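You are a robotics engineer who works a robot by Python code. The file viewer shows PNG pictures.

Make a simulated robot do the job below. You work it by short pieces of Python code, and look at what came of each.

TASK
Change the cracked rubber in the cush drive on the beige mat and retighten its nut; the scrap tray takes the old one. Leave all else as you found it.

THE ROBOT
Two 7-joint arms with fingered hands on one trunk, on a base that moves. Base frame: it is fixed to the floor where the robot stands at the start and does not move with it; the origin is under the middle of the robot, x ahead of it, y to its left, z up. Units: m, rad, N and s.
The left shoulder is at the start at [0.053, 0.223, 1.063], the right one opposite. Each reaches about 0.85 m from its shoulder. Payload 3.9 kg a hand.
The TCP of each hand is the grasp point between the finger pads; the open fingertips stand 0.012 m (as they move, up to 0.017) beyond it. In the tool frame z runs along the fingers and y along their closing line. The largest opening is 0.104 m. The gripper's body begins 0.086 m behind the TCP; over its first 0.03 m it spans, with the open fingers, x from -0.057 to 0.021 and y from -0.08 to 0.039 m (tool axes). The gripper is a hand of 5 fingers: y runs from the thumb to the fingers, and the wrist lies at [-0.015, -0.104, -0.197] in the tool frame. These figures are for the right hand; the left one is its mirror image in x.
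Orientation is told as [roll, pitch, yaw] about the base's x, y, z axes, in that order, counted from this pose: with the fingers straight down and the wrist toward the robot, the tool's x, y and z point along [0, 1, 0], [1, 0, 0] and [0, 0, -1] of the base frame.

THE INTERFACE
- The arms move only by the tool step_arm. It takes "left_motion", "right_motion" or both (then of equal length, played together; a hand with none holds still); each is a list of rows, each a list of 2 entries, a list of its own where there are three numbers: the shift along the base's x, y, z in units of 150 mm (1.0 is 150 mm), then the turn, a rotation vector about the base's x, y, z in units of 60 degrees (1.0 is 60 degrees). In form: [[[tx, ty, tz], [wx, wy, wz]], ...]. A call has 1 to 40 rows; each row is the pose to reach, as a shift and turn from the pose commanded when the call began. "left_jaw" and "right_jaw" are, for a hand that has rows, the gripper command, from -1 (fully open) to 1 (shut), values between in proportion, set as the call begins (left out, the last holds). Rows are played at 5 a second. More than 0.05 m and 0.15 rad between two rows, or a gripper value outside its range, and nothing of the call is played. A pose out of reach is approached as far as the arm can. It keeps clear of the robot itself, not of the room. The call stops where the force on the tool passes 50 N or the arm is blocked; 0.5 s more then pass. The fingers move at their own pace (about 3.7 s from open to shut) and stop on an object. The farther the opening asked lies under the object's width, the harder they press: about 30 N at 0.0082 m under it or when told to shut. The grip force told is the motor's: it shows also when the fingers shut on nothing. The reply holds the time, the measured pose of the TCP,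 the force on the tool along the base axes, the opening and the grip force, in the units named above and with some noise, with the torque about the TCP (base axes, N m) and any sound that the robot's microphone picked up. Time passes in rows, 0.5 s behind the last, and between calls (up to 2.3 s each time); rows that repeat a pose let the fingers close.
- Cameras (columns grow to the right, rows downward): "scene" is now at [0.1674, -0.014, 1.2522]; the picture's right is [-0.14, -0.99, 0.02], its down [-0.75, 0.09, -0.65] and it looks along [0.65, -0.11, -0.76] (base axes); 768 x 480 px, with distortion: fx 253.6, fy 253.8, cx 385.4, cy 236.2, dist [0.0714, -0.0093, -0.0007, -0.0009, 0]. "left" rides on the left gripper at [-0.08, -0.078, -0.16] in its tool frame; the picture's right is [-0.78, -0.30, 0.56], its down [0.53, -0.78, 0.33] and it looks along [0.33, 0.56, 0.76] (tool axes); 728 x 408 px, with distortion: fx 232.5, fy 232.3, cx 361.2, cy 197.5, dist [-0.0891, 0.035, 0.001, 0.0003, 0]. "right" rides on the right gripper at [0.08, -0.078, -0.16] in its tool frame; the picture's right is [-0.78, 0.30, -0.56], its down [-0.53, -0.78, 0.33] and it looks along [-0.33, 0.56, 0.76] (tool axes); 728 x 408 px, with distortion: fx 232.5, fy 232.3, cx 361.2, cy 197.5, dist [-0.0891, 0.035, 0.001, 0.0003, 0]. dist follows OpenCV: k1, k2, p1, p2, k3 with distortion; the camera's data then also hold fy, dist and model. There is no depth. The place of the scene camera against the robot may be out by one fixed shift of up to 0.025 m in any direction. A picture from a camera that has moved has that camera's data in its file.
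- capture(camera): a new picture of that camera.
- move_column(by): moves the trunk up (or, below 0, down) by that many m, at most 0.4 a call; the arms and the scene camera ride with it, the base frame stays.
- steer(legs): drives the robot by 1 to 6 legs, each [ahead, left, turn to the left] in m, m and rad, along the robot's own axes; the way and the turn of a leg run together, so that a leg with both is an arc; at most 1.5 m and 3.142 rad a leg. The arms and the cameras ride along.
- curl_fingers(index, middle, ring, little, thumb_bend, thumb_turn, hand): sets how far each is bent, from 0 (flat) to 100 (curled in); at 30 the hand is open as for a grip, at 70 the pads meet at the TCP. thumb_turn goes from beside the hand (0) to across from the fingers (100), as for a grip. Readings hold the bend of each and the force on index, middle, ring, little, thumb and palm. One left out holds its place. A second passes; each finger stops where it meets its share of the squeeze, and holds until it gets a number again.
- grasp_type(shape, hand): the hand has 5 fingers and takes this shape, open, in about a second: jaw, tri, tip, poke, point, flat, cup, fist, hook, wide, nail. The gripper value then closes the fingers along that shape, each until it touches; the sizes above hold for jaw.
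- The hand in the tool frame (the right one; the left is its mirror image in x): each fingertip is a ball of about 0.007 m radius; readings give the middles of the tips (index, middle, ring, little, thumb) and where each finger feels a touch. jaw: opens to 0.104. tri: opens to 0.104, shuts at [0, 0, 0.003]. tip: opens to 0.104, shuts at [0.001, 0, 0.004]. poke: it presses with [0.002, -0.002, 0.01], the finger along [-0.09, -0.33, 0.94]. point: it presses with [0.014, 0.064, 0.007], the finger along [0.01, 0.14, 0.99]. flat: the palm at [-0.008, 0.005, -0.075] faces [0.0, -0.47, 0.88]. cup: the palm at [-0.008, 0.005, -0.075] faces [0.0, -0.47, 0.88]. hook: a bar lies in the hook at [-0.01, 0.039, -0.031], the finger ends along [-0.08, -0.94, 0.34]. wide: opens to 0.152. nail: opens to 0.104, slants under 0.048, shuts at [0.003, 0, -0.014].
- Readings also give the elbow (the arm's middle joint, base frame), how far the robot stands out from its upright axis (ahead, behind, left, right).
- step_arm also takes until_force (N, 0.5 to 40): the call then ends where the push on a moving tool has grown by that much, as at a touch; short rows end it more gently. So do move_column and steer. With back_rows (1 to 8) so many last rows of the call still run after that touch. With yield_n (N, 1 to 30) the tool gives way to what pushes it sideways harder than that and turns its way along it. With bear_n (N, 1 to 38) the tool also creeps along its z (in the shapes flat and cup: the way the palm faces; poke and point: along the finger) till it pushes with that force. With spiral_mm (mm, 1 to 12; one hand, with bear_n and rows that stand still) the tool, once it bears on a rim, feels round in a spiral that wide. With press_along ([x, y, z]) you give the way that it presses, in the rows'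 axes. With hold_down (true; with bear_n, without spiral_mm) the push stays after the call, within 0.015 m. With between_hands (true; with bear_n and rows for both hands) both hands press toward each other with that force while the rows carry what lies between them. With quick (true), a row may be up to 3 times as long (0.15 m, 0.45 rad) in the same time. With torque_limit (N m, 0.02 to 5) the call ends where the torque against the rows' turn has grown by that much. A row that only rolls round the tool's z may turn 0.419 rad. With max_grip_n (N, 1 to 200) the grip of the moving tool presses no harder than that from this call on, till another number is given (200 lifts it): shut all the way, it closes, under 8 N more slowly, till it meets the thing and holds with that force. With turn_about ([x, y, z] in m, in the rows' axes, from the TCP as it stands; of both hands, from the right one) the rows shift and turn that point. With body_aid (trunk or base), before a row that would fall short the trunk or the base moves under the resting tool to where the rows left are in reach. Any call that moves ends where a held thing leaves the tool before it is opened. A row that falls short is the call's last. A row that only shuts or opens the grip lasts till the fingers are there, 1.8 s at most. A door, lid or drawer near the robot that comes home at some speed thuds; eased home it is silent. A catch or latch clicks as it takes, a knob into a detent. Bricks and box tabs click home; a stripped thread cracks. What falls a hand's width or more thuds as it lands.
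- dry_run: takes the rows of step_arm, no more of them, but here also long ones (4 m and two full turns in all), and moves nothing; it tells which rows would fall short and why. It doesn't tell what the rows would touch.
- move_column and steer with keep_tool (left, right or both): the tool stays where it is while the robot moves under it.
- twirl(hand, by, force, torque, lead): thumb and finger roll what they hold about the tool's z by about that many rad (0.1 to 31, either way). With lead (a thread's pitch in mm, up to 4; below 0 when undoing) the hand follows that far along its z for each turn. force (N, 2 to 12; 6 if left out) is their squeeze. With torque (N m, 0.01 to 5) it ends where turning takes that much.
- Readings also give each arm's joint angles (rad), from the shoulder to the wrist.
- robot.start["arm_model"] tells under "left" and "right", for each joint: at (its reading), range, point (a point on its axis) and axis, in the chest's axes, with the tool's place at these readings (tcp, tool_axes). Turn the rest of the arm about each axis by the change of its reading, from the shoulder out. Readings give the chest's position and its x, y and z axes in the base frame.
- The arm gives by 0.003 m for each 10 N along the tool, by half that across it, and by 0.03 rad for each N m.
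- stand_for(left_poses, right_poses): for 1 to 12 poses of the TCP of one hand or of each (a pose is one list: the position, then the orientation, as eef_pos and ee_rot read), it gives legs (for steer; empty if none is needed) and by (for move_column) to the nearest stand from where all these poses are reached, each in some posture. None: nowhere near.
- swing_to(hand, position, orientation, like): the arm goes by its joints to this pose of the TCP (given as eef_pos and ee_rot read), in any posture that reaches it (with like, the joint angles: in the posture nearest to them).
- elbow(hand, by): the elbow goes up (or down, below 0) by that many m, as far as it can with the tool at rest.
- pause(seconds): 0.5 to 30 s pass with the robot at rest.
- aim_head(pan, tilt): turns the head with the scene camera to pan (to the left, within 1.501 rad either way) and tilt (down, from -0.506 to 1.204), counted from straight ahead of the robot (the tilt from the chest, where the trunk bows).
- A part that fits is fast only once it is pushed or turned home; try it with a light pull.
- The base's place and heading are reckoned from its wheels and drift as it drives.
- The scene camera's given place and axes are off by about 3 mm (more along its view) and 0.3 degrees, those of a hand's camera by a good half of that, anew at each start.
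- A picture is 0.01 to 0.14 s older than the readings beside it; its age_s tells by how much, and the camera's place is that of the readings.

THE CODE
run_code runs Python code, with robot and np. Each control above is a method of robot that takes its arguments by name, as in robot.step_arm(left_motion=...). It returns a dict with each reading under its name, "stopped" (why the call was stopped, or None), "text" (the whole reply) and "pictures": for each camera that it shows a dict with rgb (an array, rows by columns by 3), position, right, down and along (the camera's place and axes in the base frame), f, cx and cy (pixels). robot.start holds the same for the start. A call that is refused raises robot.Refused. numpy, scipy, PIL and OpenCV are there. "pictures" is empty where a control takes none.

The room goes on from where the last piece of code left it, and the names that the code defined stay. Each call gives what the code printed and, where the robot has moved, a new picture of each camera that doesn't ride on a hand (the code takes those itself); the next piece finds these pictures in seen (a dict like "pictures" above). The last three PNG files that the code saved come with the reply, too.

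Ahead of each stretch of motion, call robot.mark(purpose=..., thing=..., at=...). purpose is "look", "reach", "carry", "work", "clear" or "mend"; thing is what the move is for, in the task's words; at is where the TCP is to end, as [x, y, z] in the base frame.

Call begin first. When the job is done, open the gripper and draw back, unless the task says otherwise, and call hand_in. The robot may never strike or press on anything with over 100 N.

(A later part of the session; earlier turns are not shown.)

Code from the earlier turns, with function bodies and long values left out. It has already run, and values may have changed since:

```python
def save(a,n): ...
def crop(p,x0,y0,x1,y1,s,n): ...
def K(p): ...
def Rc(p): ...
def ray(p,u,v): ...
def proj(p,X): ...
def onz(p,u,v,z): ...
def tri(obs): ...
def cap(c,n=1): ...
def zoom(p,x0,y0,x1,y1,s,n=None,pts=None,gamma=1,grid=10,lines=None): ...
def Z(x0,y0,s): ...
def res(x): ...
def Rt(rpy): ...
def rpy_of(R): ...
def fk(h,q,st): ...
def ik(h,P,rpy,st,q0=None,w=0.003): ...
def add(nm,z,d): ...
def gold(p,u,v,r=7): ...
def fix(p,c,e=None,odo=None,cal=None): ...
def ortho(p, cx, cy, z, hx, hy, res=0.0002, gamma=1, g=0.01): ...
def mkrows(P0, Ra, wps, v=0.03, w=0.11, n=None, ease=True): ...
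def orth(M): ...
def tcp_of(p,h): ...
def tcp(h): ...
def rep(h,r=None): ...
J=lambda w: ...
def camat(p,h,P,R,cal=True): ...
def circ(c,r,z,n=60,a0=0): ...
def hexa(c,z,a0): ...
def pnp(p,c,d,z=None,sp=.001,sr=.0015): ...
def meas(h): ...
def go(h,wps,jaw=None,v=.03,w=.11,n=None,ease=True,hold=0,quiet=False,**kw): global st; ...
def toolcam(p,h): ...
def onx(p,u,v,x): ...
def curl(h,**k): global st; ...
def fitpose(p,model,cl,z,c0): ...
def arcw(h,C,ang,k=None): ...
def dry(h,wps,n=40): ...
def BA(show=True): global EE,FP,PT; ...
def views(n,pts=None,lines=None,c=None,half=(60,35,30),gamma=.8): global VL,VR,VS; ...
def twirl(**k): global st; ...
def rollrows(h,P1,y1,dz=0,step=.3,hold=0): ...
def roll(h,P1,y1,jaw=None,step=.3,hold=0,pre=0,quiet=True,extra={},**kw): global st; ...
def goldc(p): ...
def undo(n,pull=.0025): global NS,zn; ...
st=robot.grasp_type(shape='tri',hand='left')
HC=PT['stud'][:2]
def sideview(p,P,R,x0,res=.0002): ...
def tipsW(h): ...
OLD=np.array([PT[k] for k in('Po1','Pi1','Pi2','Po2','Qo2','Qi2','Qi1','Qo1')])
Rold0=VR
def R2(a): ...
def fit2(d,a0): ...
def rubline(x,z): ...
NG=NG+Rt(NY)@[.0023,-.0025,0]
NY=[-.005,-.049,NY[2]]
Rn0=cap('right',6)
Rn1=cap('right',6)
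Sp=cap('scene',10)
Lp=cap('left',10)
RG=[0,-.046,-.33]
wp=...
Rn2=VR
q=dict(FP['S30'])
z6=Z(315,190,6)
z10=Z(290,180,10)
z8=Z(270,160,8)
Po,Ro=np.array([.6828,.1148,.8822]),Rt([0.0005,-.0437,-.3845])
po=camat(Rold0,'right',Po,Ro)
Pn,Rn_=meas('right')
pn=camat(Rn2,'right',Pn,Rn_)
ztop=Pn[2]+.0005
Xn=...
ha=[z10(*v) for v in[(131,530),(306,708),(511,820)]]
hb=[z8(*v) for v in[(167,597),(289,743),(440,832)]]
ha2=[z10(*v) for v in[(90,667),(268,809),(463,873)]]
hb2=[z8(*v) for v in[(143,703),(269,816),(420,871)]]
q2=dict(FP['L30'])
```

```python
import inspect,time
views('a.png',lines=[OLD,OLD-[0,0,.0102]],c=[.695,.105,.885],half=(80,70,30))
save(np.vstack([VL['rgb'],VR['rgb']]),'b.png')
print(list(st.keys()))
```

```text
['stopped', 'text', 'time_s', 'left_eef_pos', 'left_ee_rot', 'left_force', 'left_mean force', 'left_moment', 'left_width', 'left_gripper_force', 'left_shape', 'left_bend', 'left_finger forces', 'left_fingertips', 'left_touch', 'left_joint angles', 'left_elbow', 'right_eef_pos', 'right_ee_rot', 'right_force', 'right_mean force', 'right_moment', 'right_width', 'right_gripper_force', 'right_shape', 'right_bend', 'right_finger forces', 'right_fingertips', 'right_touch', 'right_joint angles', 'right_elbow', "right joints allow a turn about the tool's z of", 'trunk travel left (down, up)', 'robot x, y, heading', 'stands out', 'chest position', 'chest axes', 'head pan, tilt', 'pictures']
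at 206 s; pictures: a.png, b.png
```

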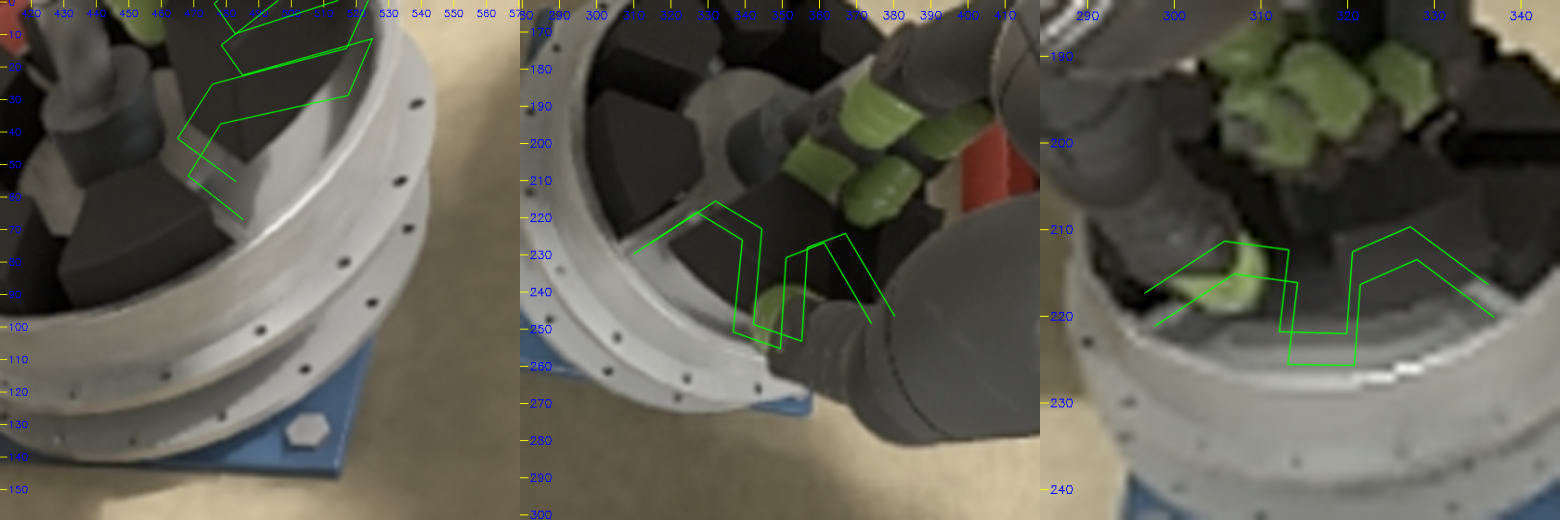

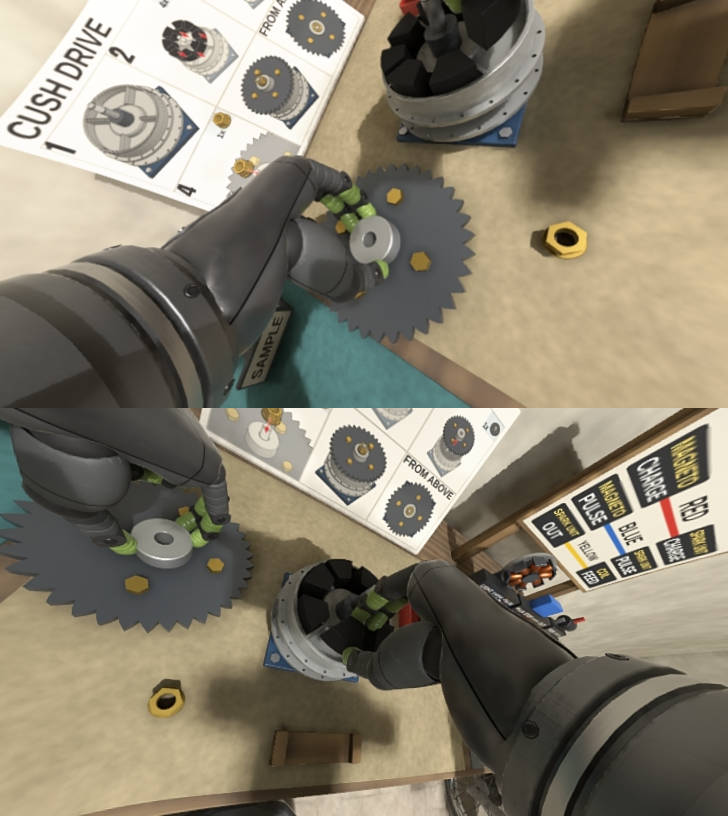

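```python
RG2=[0,-0.046,-0.317]
robot.mark(purpose='carry',thing='new rubber',at=[.681,.112,.882])
go('right',[([.681,.112,.904],RG2),([.681,.112,.892],RG2)],v=.004,ease=False,until_force=3)
print(st['right_touch'])
views('a.png',c=[.695,.105,.885],half=(80,70,30),gamma=.6)
```

```text
t 207.3 STOP None
  right tcp [0.6812 0.1141 0.8934] [-0.0043 -0.0437 -0.3178] read [0.6804, 0.1135, 0.8932] [-0.005, -0.045, -0.32] cmd [0.681 0.112 0.892] [ 0.    -0.046 -0.317]
  F [-0.2, 1.1, 1.8] M [-0.02, -0.07, 0.0] w 0.0212 g 6.2 ff [3.1, 3.5, 0.0, 0.0, 6.5, 0.0]
   left_touch [[-0.0091, 0.0185, 0.003], [0.0062, 0.0166, 0.0038], None, None, [-0.0004, -0.0213, 0.0031]]
   right_touch [[0.0057, 0.0241, 0.0049], [-0.0144, 0.0278, 0.0038], None, None, [-0.0005, -0.0004, 0.0028]]
   right joints allow a turn about the tool's z of [1.396, -3.316]
[[0.0057, 0.0241, 0.0049], [-0.0144, 0.0278, 0.0038], None, None, [-0.0005, -0.0004, 0.0028]]
at 207 s; pictures: scene, a.png
```

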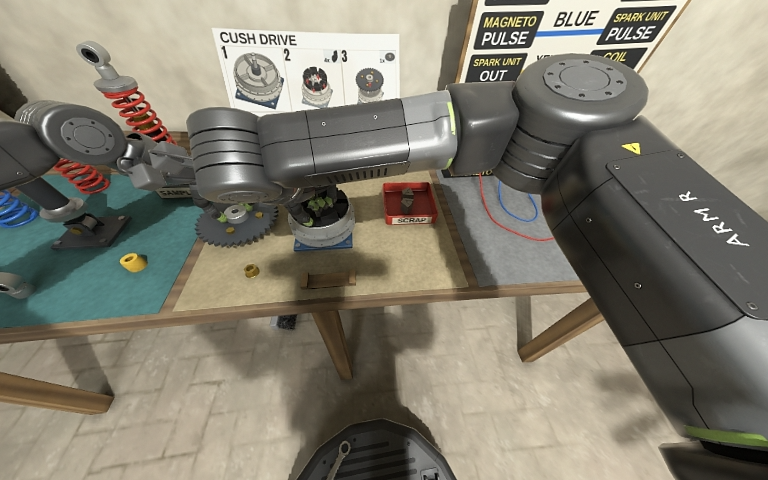

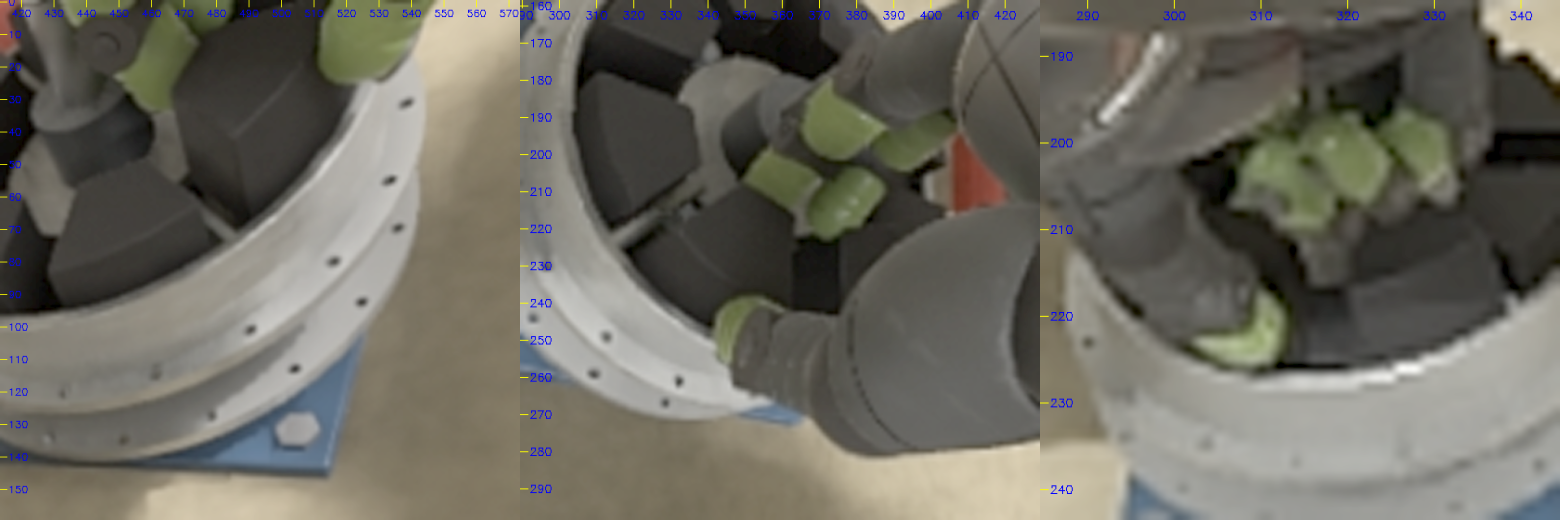

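```python
x=np.array([.7348,.1000,np.radians(176.6)])
L=rubline(x,.8934)+rubline(x,.872)
views('a.png',lines=L,c=[.695,.105,.885],half=(60,50,25),gamma=.5)
views('b.png',c=[.695,.105,.885],half=(60,50,25),gamma=.45)
for i in range(4):
    r=robot.capture(camera='right');print({k:r[k] for k in r if k.startswith('right_f') or k=='right_moment'})
```

```text
{}
{}
{}
{}
at 207 s; pictures: a.png, b.png
```

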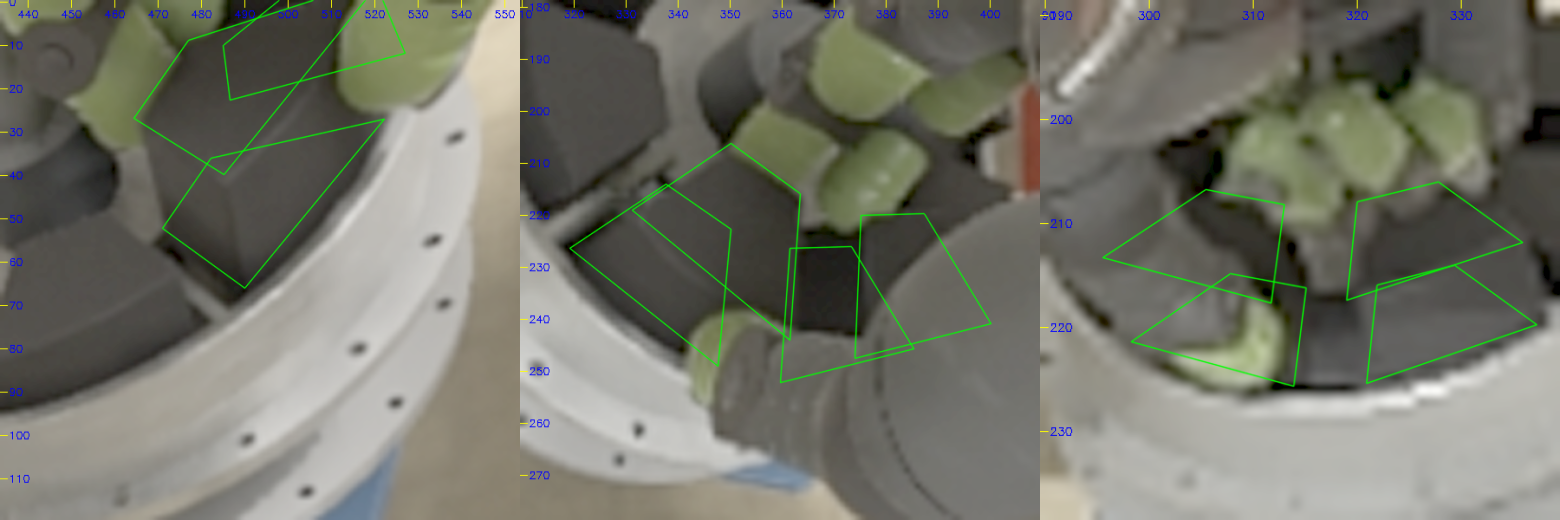

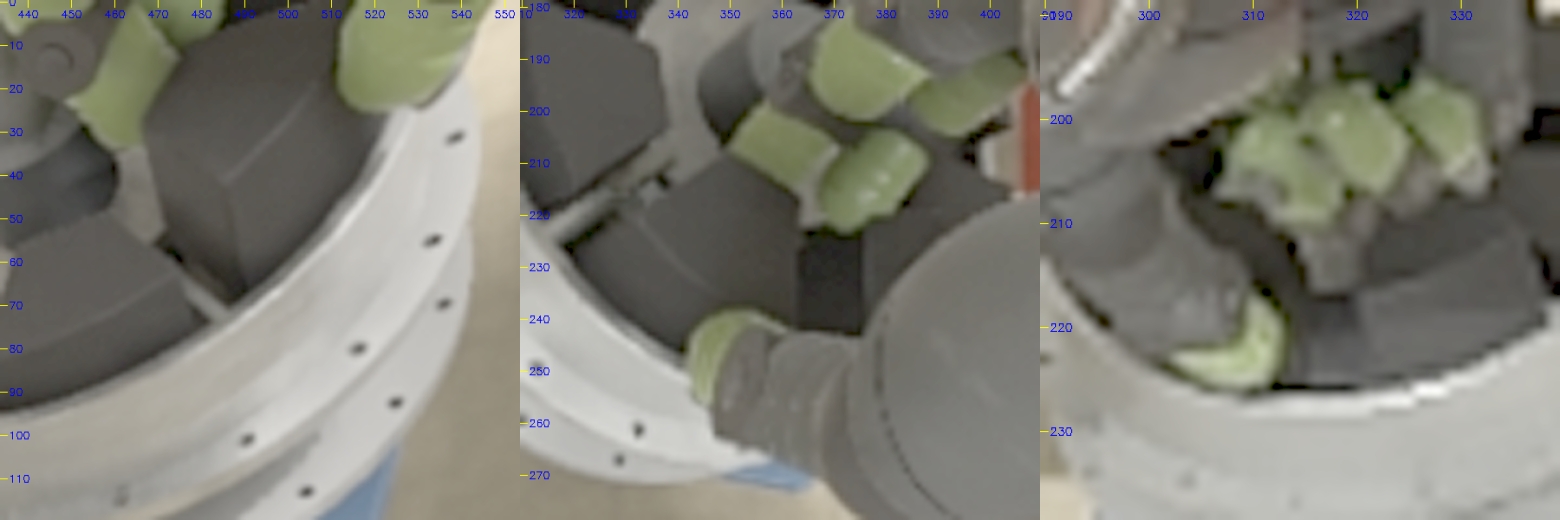

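```python
go('right',[([.681,.112,.881],RG2)],v=.002,ease=False,until_force=3)
print(st['right_touch'])
views('a.png',c=[.695,.105,.88],half=(60,60,28),gamma=.5)
```

```text
t 208.5 STOP stopped in row 3 (right hand): the force on the tool changed by as much as was asked; the commanded pose now lies on the row's line, as far along as the tool got
  right tcp [0.6815 0.112  0.8917] [ 0.0035 -0.0468 -0.3184] read [0.6804, 0.1127, 0.8913] [0.0, -0.044, -0.319] cmd [0.6809 0.1124 0.8915] [ 0.0017 -0.0454 -0.3187]
  F [2.2, 0.2, 1.5] M [0.01, -0.03, 0.04] w 0.022 g 4.4 ff [2.1, 3.5, 0.0, 0.1, 2.9, 0.1]
   left_touch [[-0.0091, 0.0193, 0.0045], [0.006, 0.016, 0.0036], None, None, [-0.0011, -0.0207, 0.0028]]
   right_touch [[0.0059, 0.0215, 0.0056], [-0.0142, 0.0264, 0.0039], None, None, [0.001, -0.0044, 0.0025]]
   right joints allow a turn about the tool's z of [1.396, -3.316]
   stopped in row 3 (right hand) the force on the tool changed by as much as was asked; the commanded pose now lies on the row's line, as far along as the tool got
[[0.0059, 0.0215, 0.0056], [-0.0142, 0.0264, 0.0039], None, None, [0.001, -0.0044, 0.0025]]
at 208 s; pictures: scene, a.png
```

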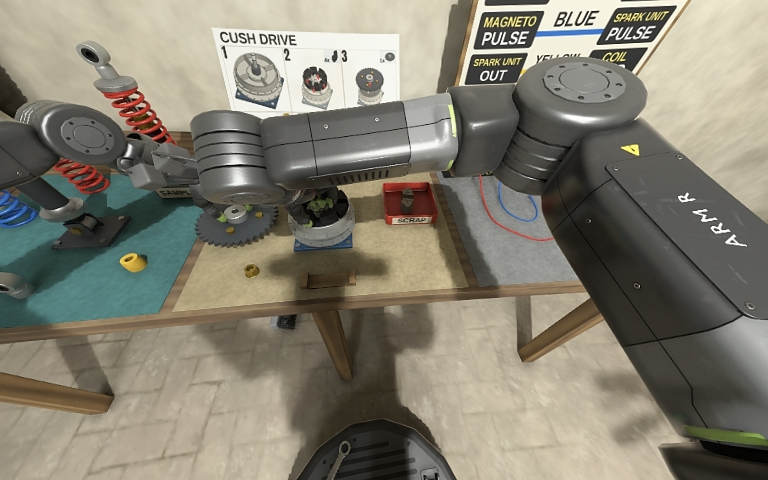

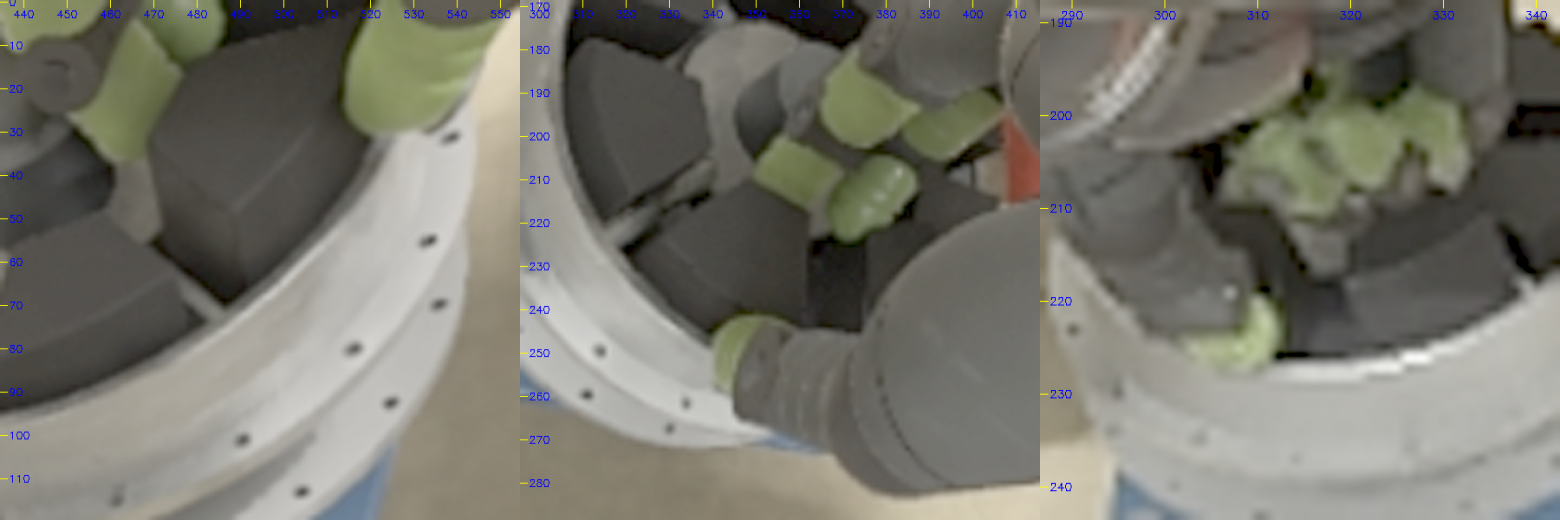

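```python
print(st['right_bend'],st['right_fingertips'])
go('right',[([.682,.1122,.890],RG2),([.682,.1122,.8815],RG2)],v=.002,ease=False,until_force=4)
print(st['right_touch'],st['right_bend'])
views('a.png',c=[.695,.105,.88],half=(60,60,28),gamma=.5)
```

```text
[54.0, 52.0, 95.0, 96.0, 71.0, 100.0] [[0.0063, 0.0265, 0.0039], [-0.0107, 0.0306, 0.0039], [-0.0237, -0.0146, -0.0543], [-0.0353, -0.014, -0.0603], [0.0, -0.0098, 0.0037]]
t 210.1 STOP stopped in row 5 (right hand): the force on the tool changed by as much as was asked; the commanded pose now lies on the row's line, as far along as the tool got
  right tcp [0.6822 0.1129 0.8879] [ 0.003  -0.0446 -0.3193] read [0.6814, 0.1132, 0.8856] [0.002, -0.044, -0.319] cmd [0.6818 0.1131 0.8867] [ 0.0025 -0.0443 -0.3191]
  F [-0.9, 1.8, 2.4] M [0.01, -0.05, -0.05] w 0.022 g 5.2 ff [2.0, 3.3, 0.0, 0.1, 5.0, 0.0]
   left_touch [[-0.009, 0.0192, 0.0038], [0.006, 0.0176, 0.0042], None, None, [-0.0016, -0.0214, 0.0032]]
   right_touch [[0.0073, 0.0223, 0.0051], [-0.0145, 0.0271, 0.0042], None, None, [0.0003, -0.0029, 0.0028]]
   right joints allow a turn about the tool's z of [1.396, -3.316]
   stopped in row 5 (right hand) the force on the tool changed by as much as was asked; the commanded pose now lies on the row's line, as far along as the tool got
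[[0.0073, 0.0223, 0.0051], [-0.0145, 0.0271, 0.0042], None, None, [0.0003, -0.0029, 0.0028]] [54.0, 51.0, 95.0, 96.0, 73.0, 100.0]
at 210 s; pictures: scene, a.png
```

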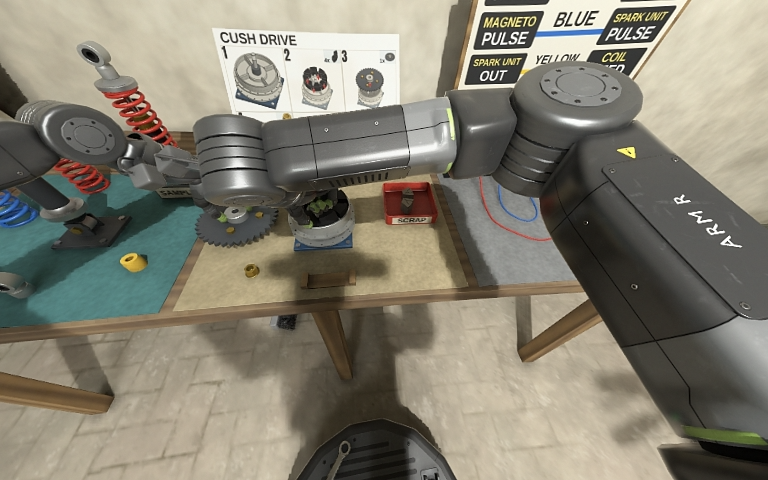

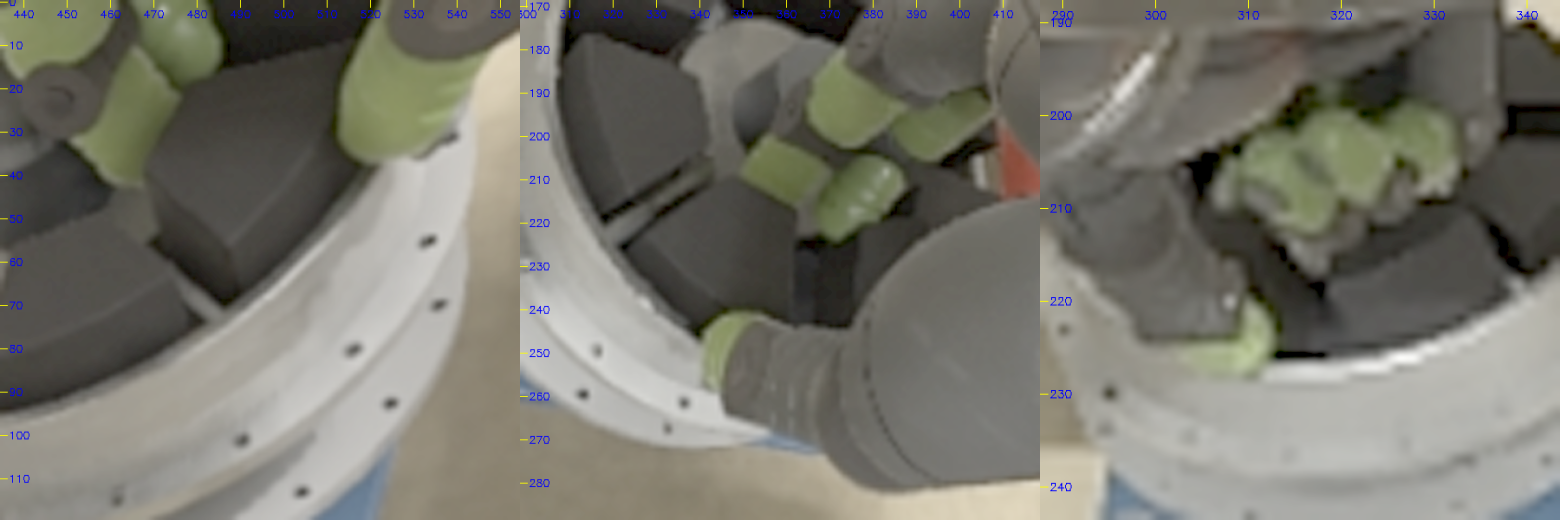

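```python
go('right',[([.6816,.1134,.886],RG2),([.6816,.1134,.8805],RG2)],v=.002,ease=False,until_force=4)
print(st['right_touch'],st['right_bend'])
x=np.array([.7348,.1000,np.radians(176.6)])
views('a.png',c=[.695,.105,.88],half=(60,60,28),gamma=.5)
views('b.png',lines=rubline(x,.8822),c=[.695,.105,.88],half=(60,60,28),gamma=.5)
```

```text
t 211.3 STOP stopped in row 4 (right hand): the force on the tool changed by as much as was asked; the commanded pose now lies on the row's line, as far along as the tool got
  right tcp [0.6827 0.1141 0.8875] [-0.0047 -0.0457 -0.3177] read [0.6817, 0.1129, 0.8856] [-0.005, -0.045, -0.319] cmd [0.6822 0.1135 0.8866] [-0.0048 -0.0454 -0.3183]
  F [-1.0, 2.0, 1.3] M [0.04, -0.04, -0.02] w 0.022 g 5.4 ff [2.3, 2.6, 0.1, 0.0, 4.7, 0.0]
   left_touch [[-0.0086, 0.0187, 0.0038], [0.0063, 0.017, 0.0037], None, None, [-0.0012, -0.0206, 0.0028]]
   right_touch [[0.0066, 0.0224, 0.0046], [-0.0141, 0.0261, 0.004], None, None, [0.0, -0.0036, 0.0035]]
   right joints allow a turn about the tool's z of [1.396, -3.316]
   stopped in row 4 (right hand) the force on the tool changed by as much as was asked; the commanded pose now lies on the row's line, as far along as the tool got
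[[0.0066, 0.0224, 0.0046], [-0.0141, 0.0261, 0.004], None, None, [0.0, -0.0036, 0.0035]] [54.0, 52.0, 95.0, 96.0, 73.0, 100.0]
at 211 s; pictures: scene, a.png, b.png
```

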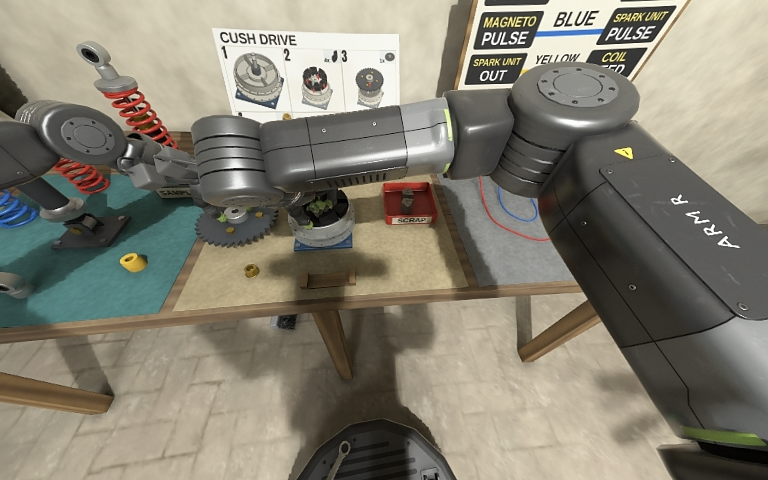

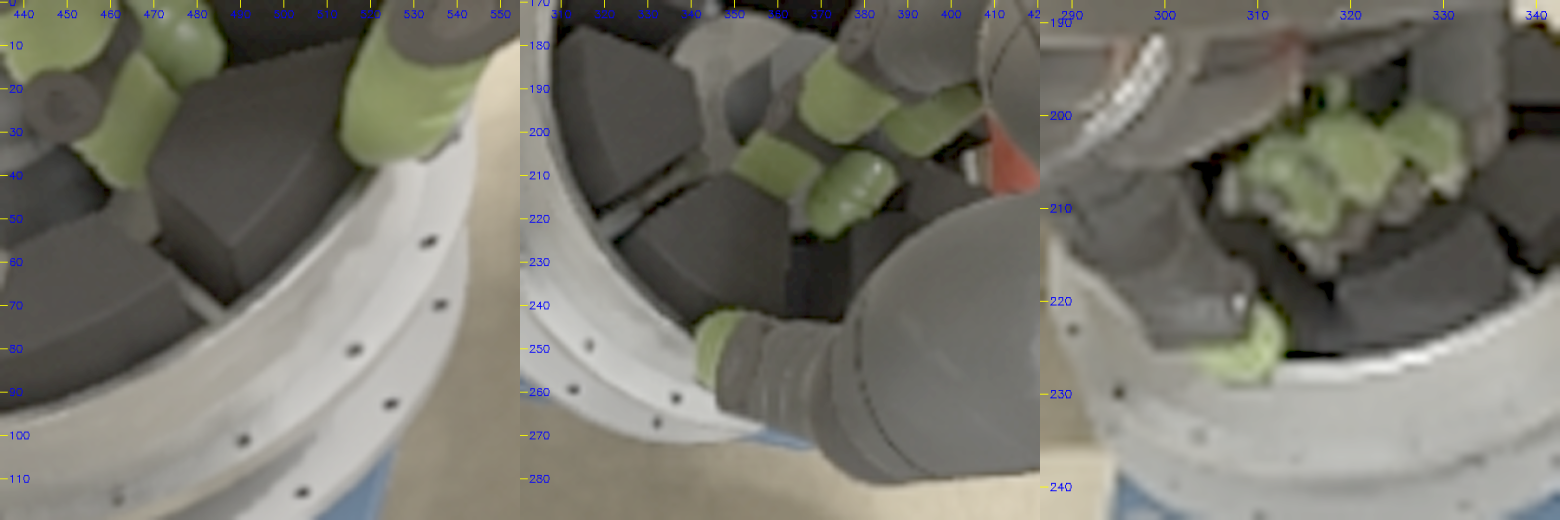

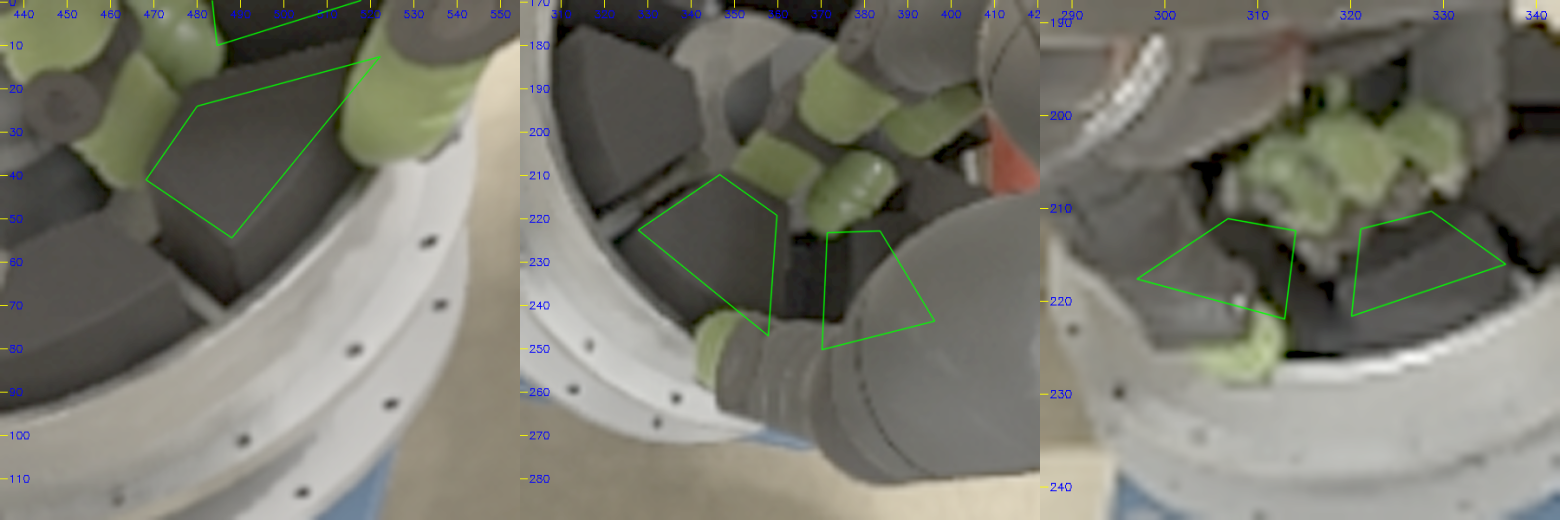

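```python
robot.mark(purpose='clear',thing='new rubber',at=[.682,.1135,.8866])
curl('right',index=52.5,middle=50.3,thumb_bend=63)
print(st['right_touch'])
views('a.png',c=[.695,.105,.88],half=(60,60,28),gamma=.5)
views('b.png',lines=rubline(x,.8822),c=[.695,.105,.88],half=(60,60,28),gamma=.5)
```

```text
t 212.6 STOP None
  right tcp [0.6831 0.1124 0.8869] [-0.007  -0.0446 -0.3174] read [0.6813, 0.1127, 0.8869] [-0.006, -0.043, -0.318] cmd [0.6822 0.1135 0.8866] [-0.0048 -0.0454 -0.3183]
  F [0.0, -0.2, 0.5] M [-0.02, -0.04, 0.03] w 0.041 g 0.0 ff [0.1, 0.4, 0.0, 0.0, 0.1, 0.0]
   left_mean force [-0.63, 0.8, -7.53]
   left_touch [[-0.0078, 0.0189, 0.0032], [0.0058, 0.016, 0.0041], None, None, [-0.0009, -0.0205, 0.0033]]
   right_mean force [0.04, 0.22, 0.59]
   right_touch [None, [-0.0145, 0.0248, 0.005], None, None, None]
  tips [[0.0056, 0.0298, 0.0044], [-0.0102, 0.0305, 0.0043], [-0.0237, -0.0146, -0.0543], [-0.0353, -0.014, -0.0603], [-0.0016, -0.0249, 0.0045]] [52.0, 52.0, 95.0, 96.0, 62.0, 100.0]
[None, [-0.0145, 0.0248, 0.005], None, None, None]
at 213 s; pictures: scene, a.png, b.png
```

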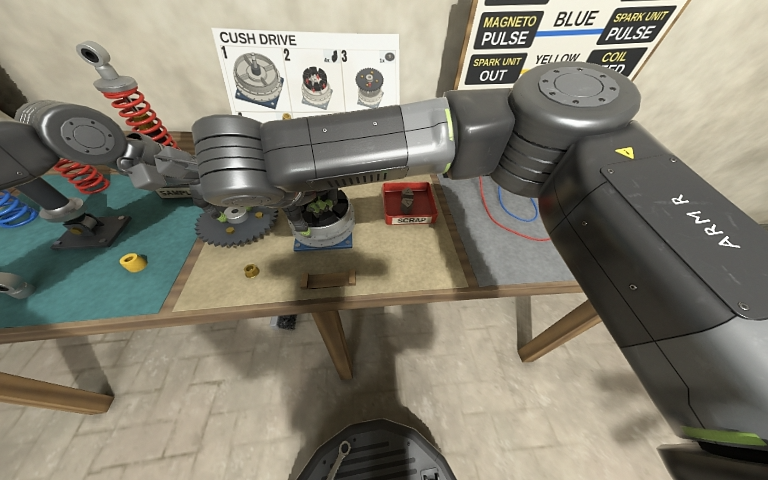

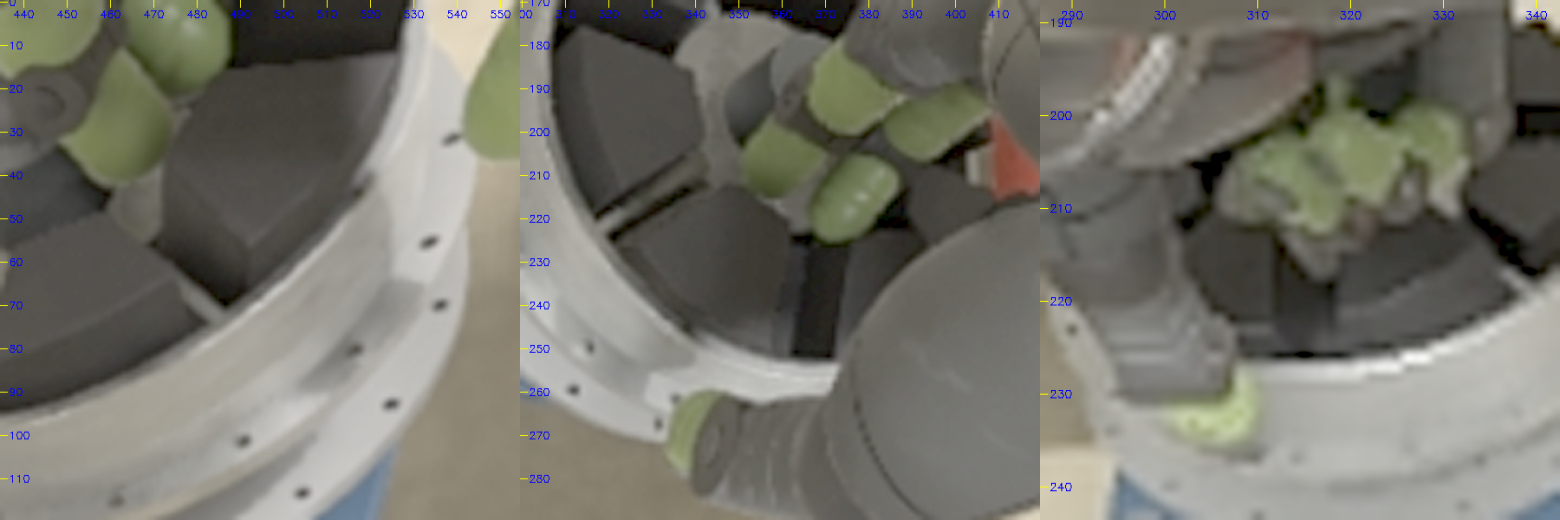

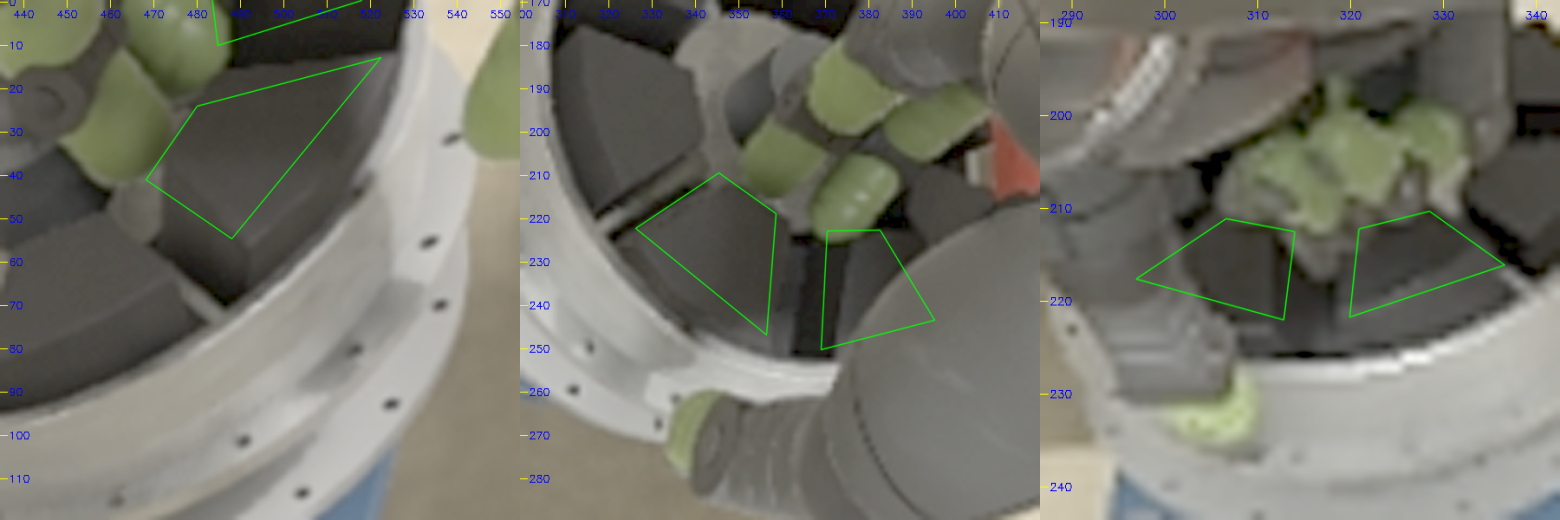

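```python
robot.mark(purpose='clear',thing='new rubber',at=[.62,-.13,1.03])
go('right',[([.682,.1138,.897],RG2),([.679,.1138,.915],RG2),([.672,.10,.955],[0,-.03,-.28]),([.65,.02,1.0],[0,0,-.1]),([.62,-.13,1.03],[0,0,.3])],v=.025)
views('a.png',c=[.735,.1,.88],half=(90,50,40),gamma=.5)
save(np.vstack([VL['rgb'],VR['rgb']]),'b.png')
```

```text
t 216.6 STOP None
  right tcp [ 0.6199 -0.1312  1.031 ] [ 0.0008 -0.0011  0.3016] read [0.6193, -0.1303, 1.0296] [-0.001, -0.002, 0.299] cmd [ 0.62 -0.13  1.03] [0.  0.  0.3]
  F [-0.4, 0.2, 0.8] M [-0.04, -0.01, 0.0] w 0.0334 g 0.0 ff [0.0, 0.0, 0.0, 0.1, 0.0, 0.0]
   left_touch [[-0.0089, 0.019, 0.0041], [0.006, 0.0165, 0.0035], None, None, [0.0001, -0.021, 0.0033]]
   right joints allow a turn about the tool's z of [2.618, -3.316]
at 217 s; pictures: scene, a.png, b.png
```

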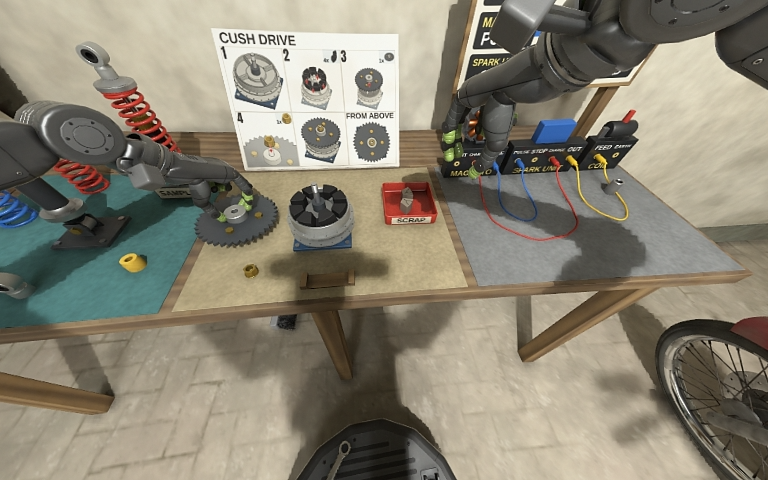

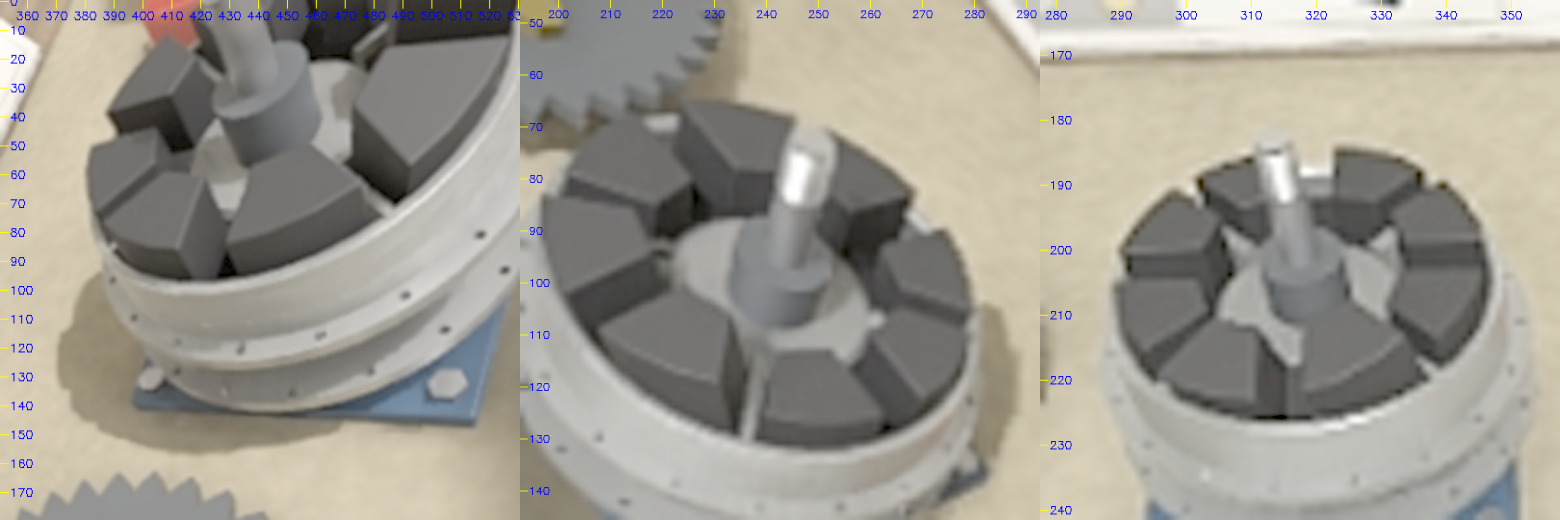

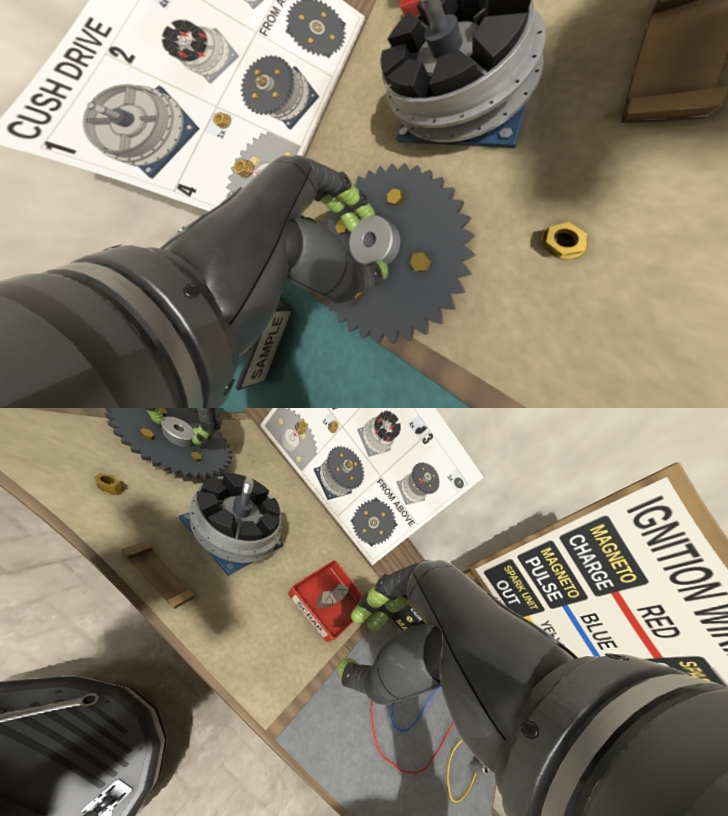

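```python
RL,RR,RS=VL,VR,VS
L=sum([rubline(np.array([.7348,.1000,np.radians(177+90*k)]),.8822) for k in range(4)],[])
a=zoom(RR,185,55,290,145,9,gamma=.5,lines=L);b=zoom(RR,185,55,290,145,9,gamma=.5);save(np.hstack([a,b]),'a.png')
a=zoom(RS,282,178,354,234,13,gamma=.5,lines=L);b=zoom(RS,282,178,354,234,13,gamma=.5);save(np.hstack([a,b]),'b.png')
a=zoom(RL,375,0,545,110,6,gamma=.5,lines=L);save(a,'c.png')
```

```text
at 217 s; pictures: a.png, b.png, c.png
```

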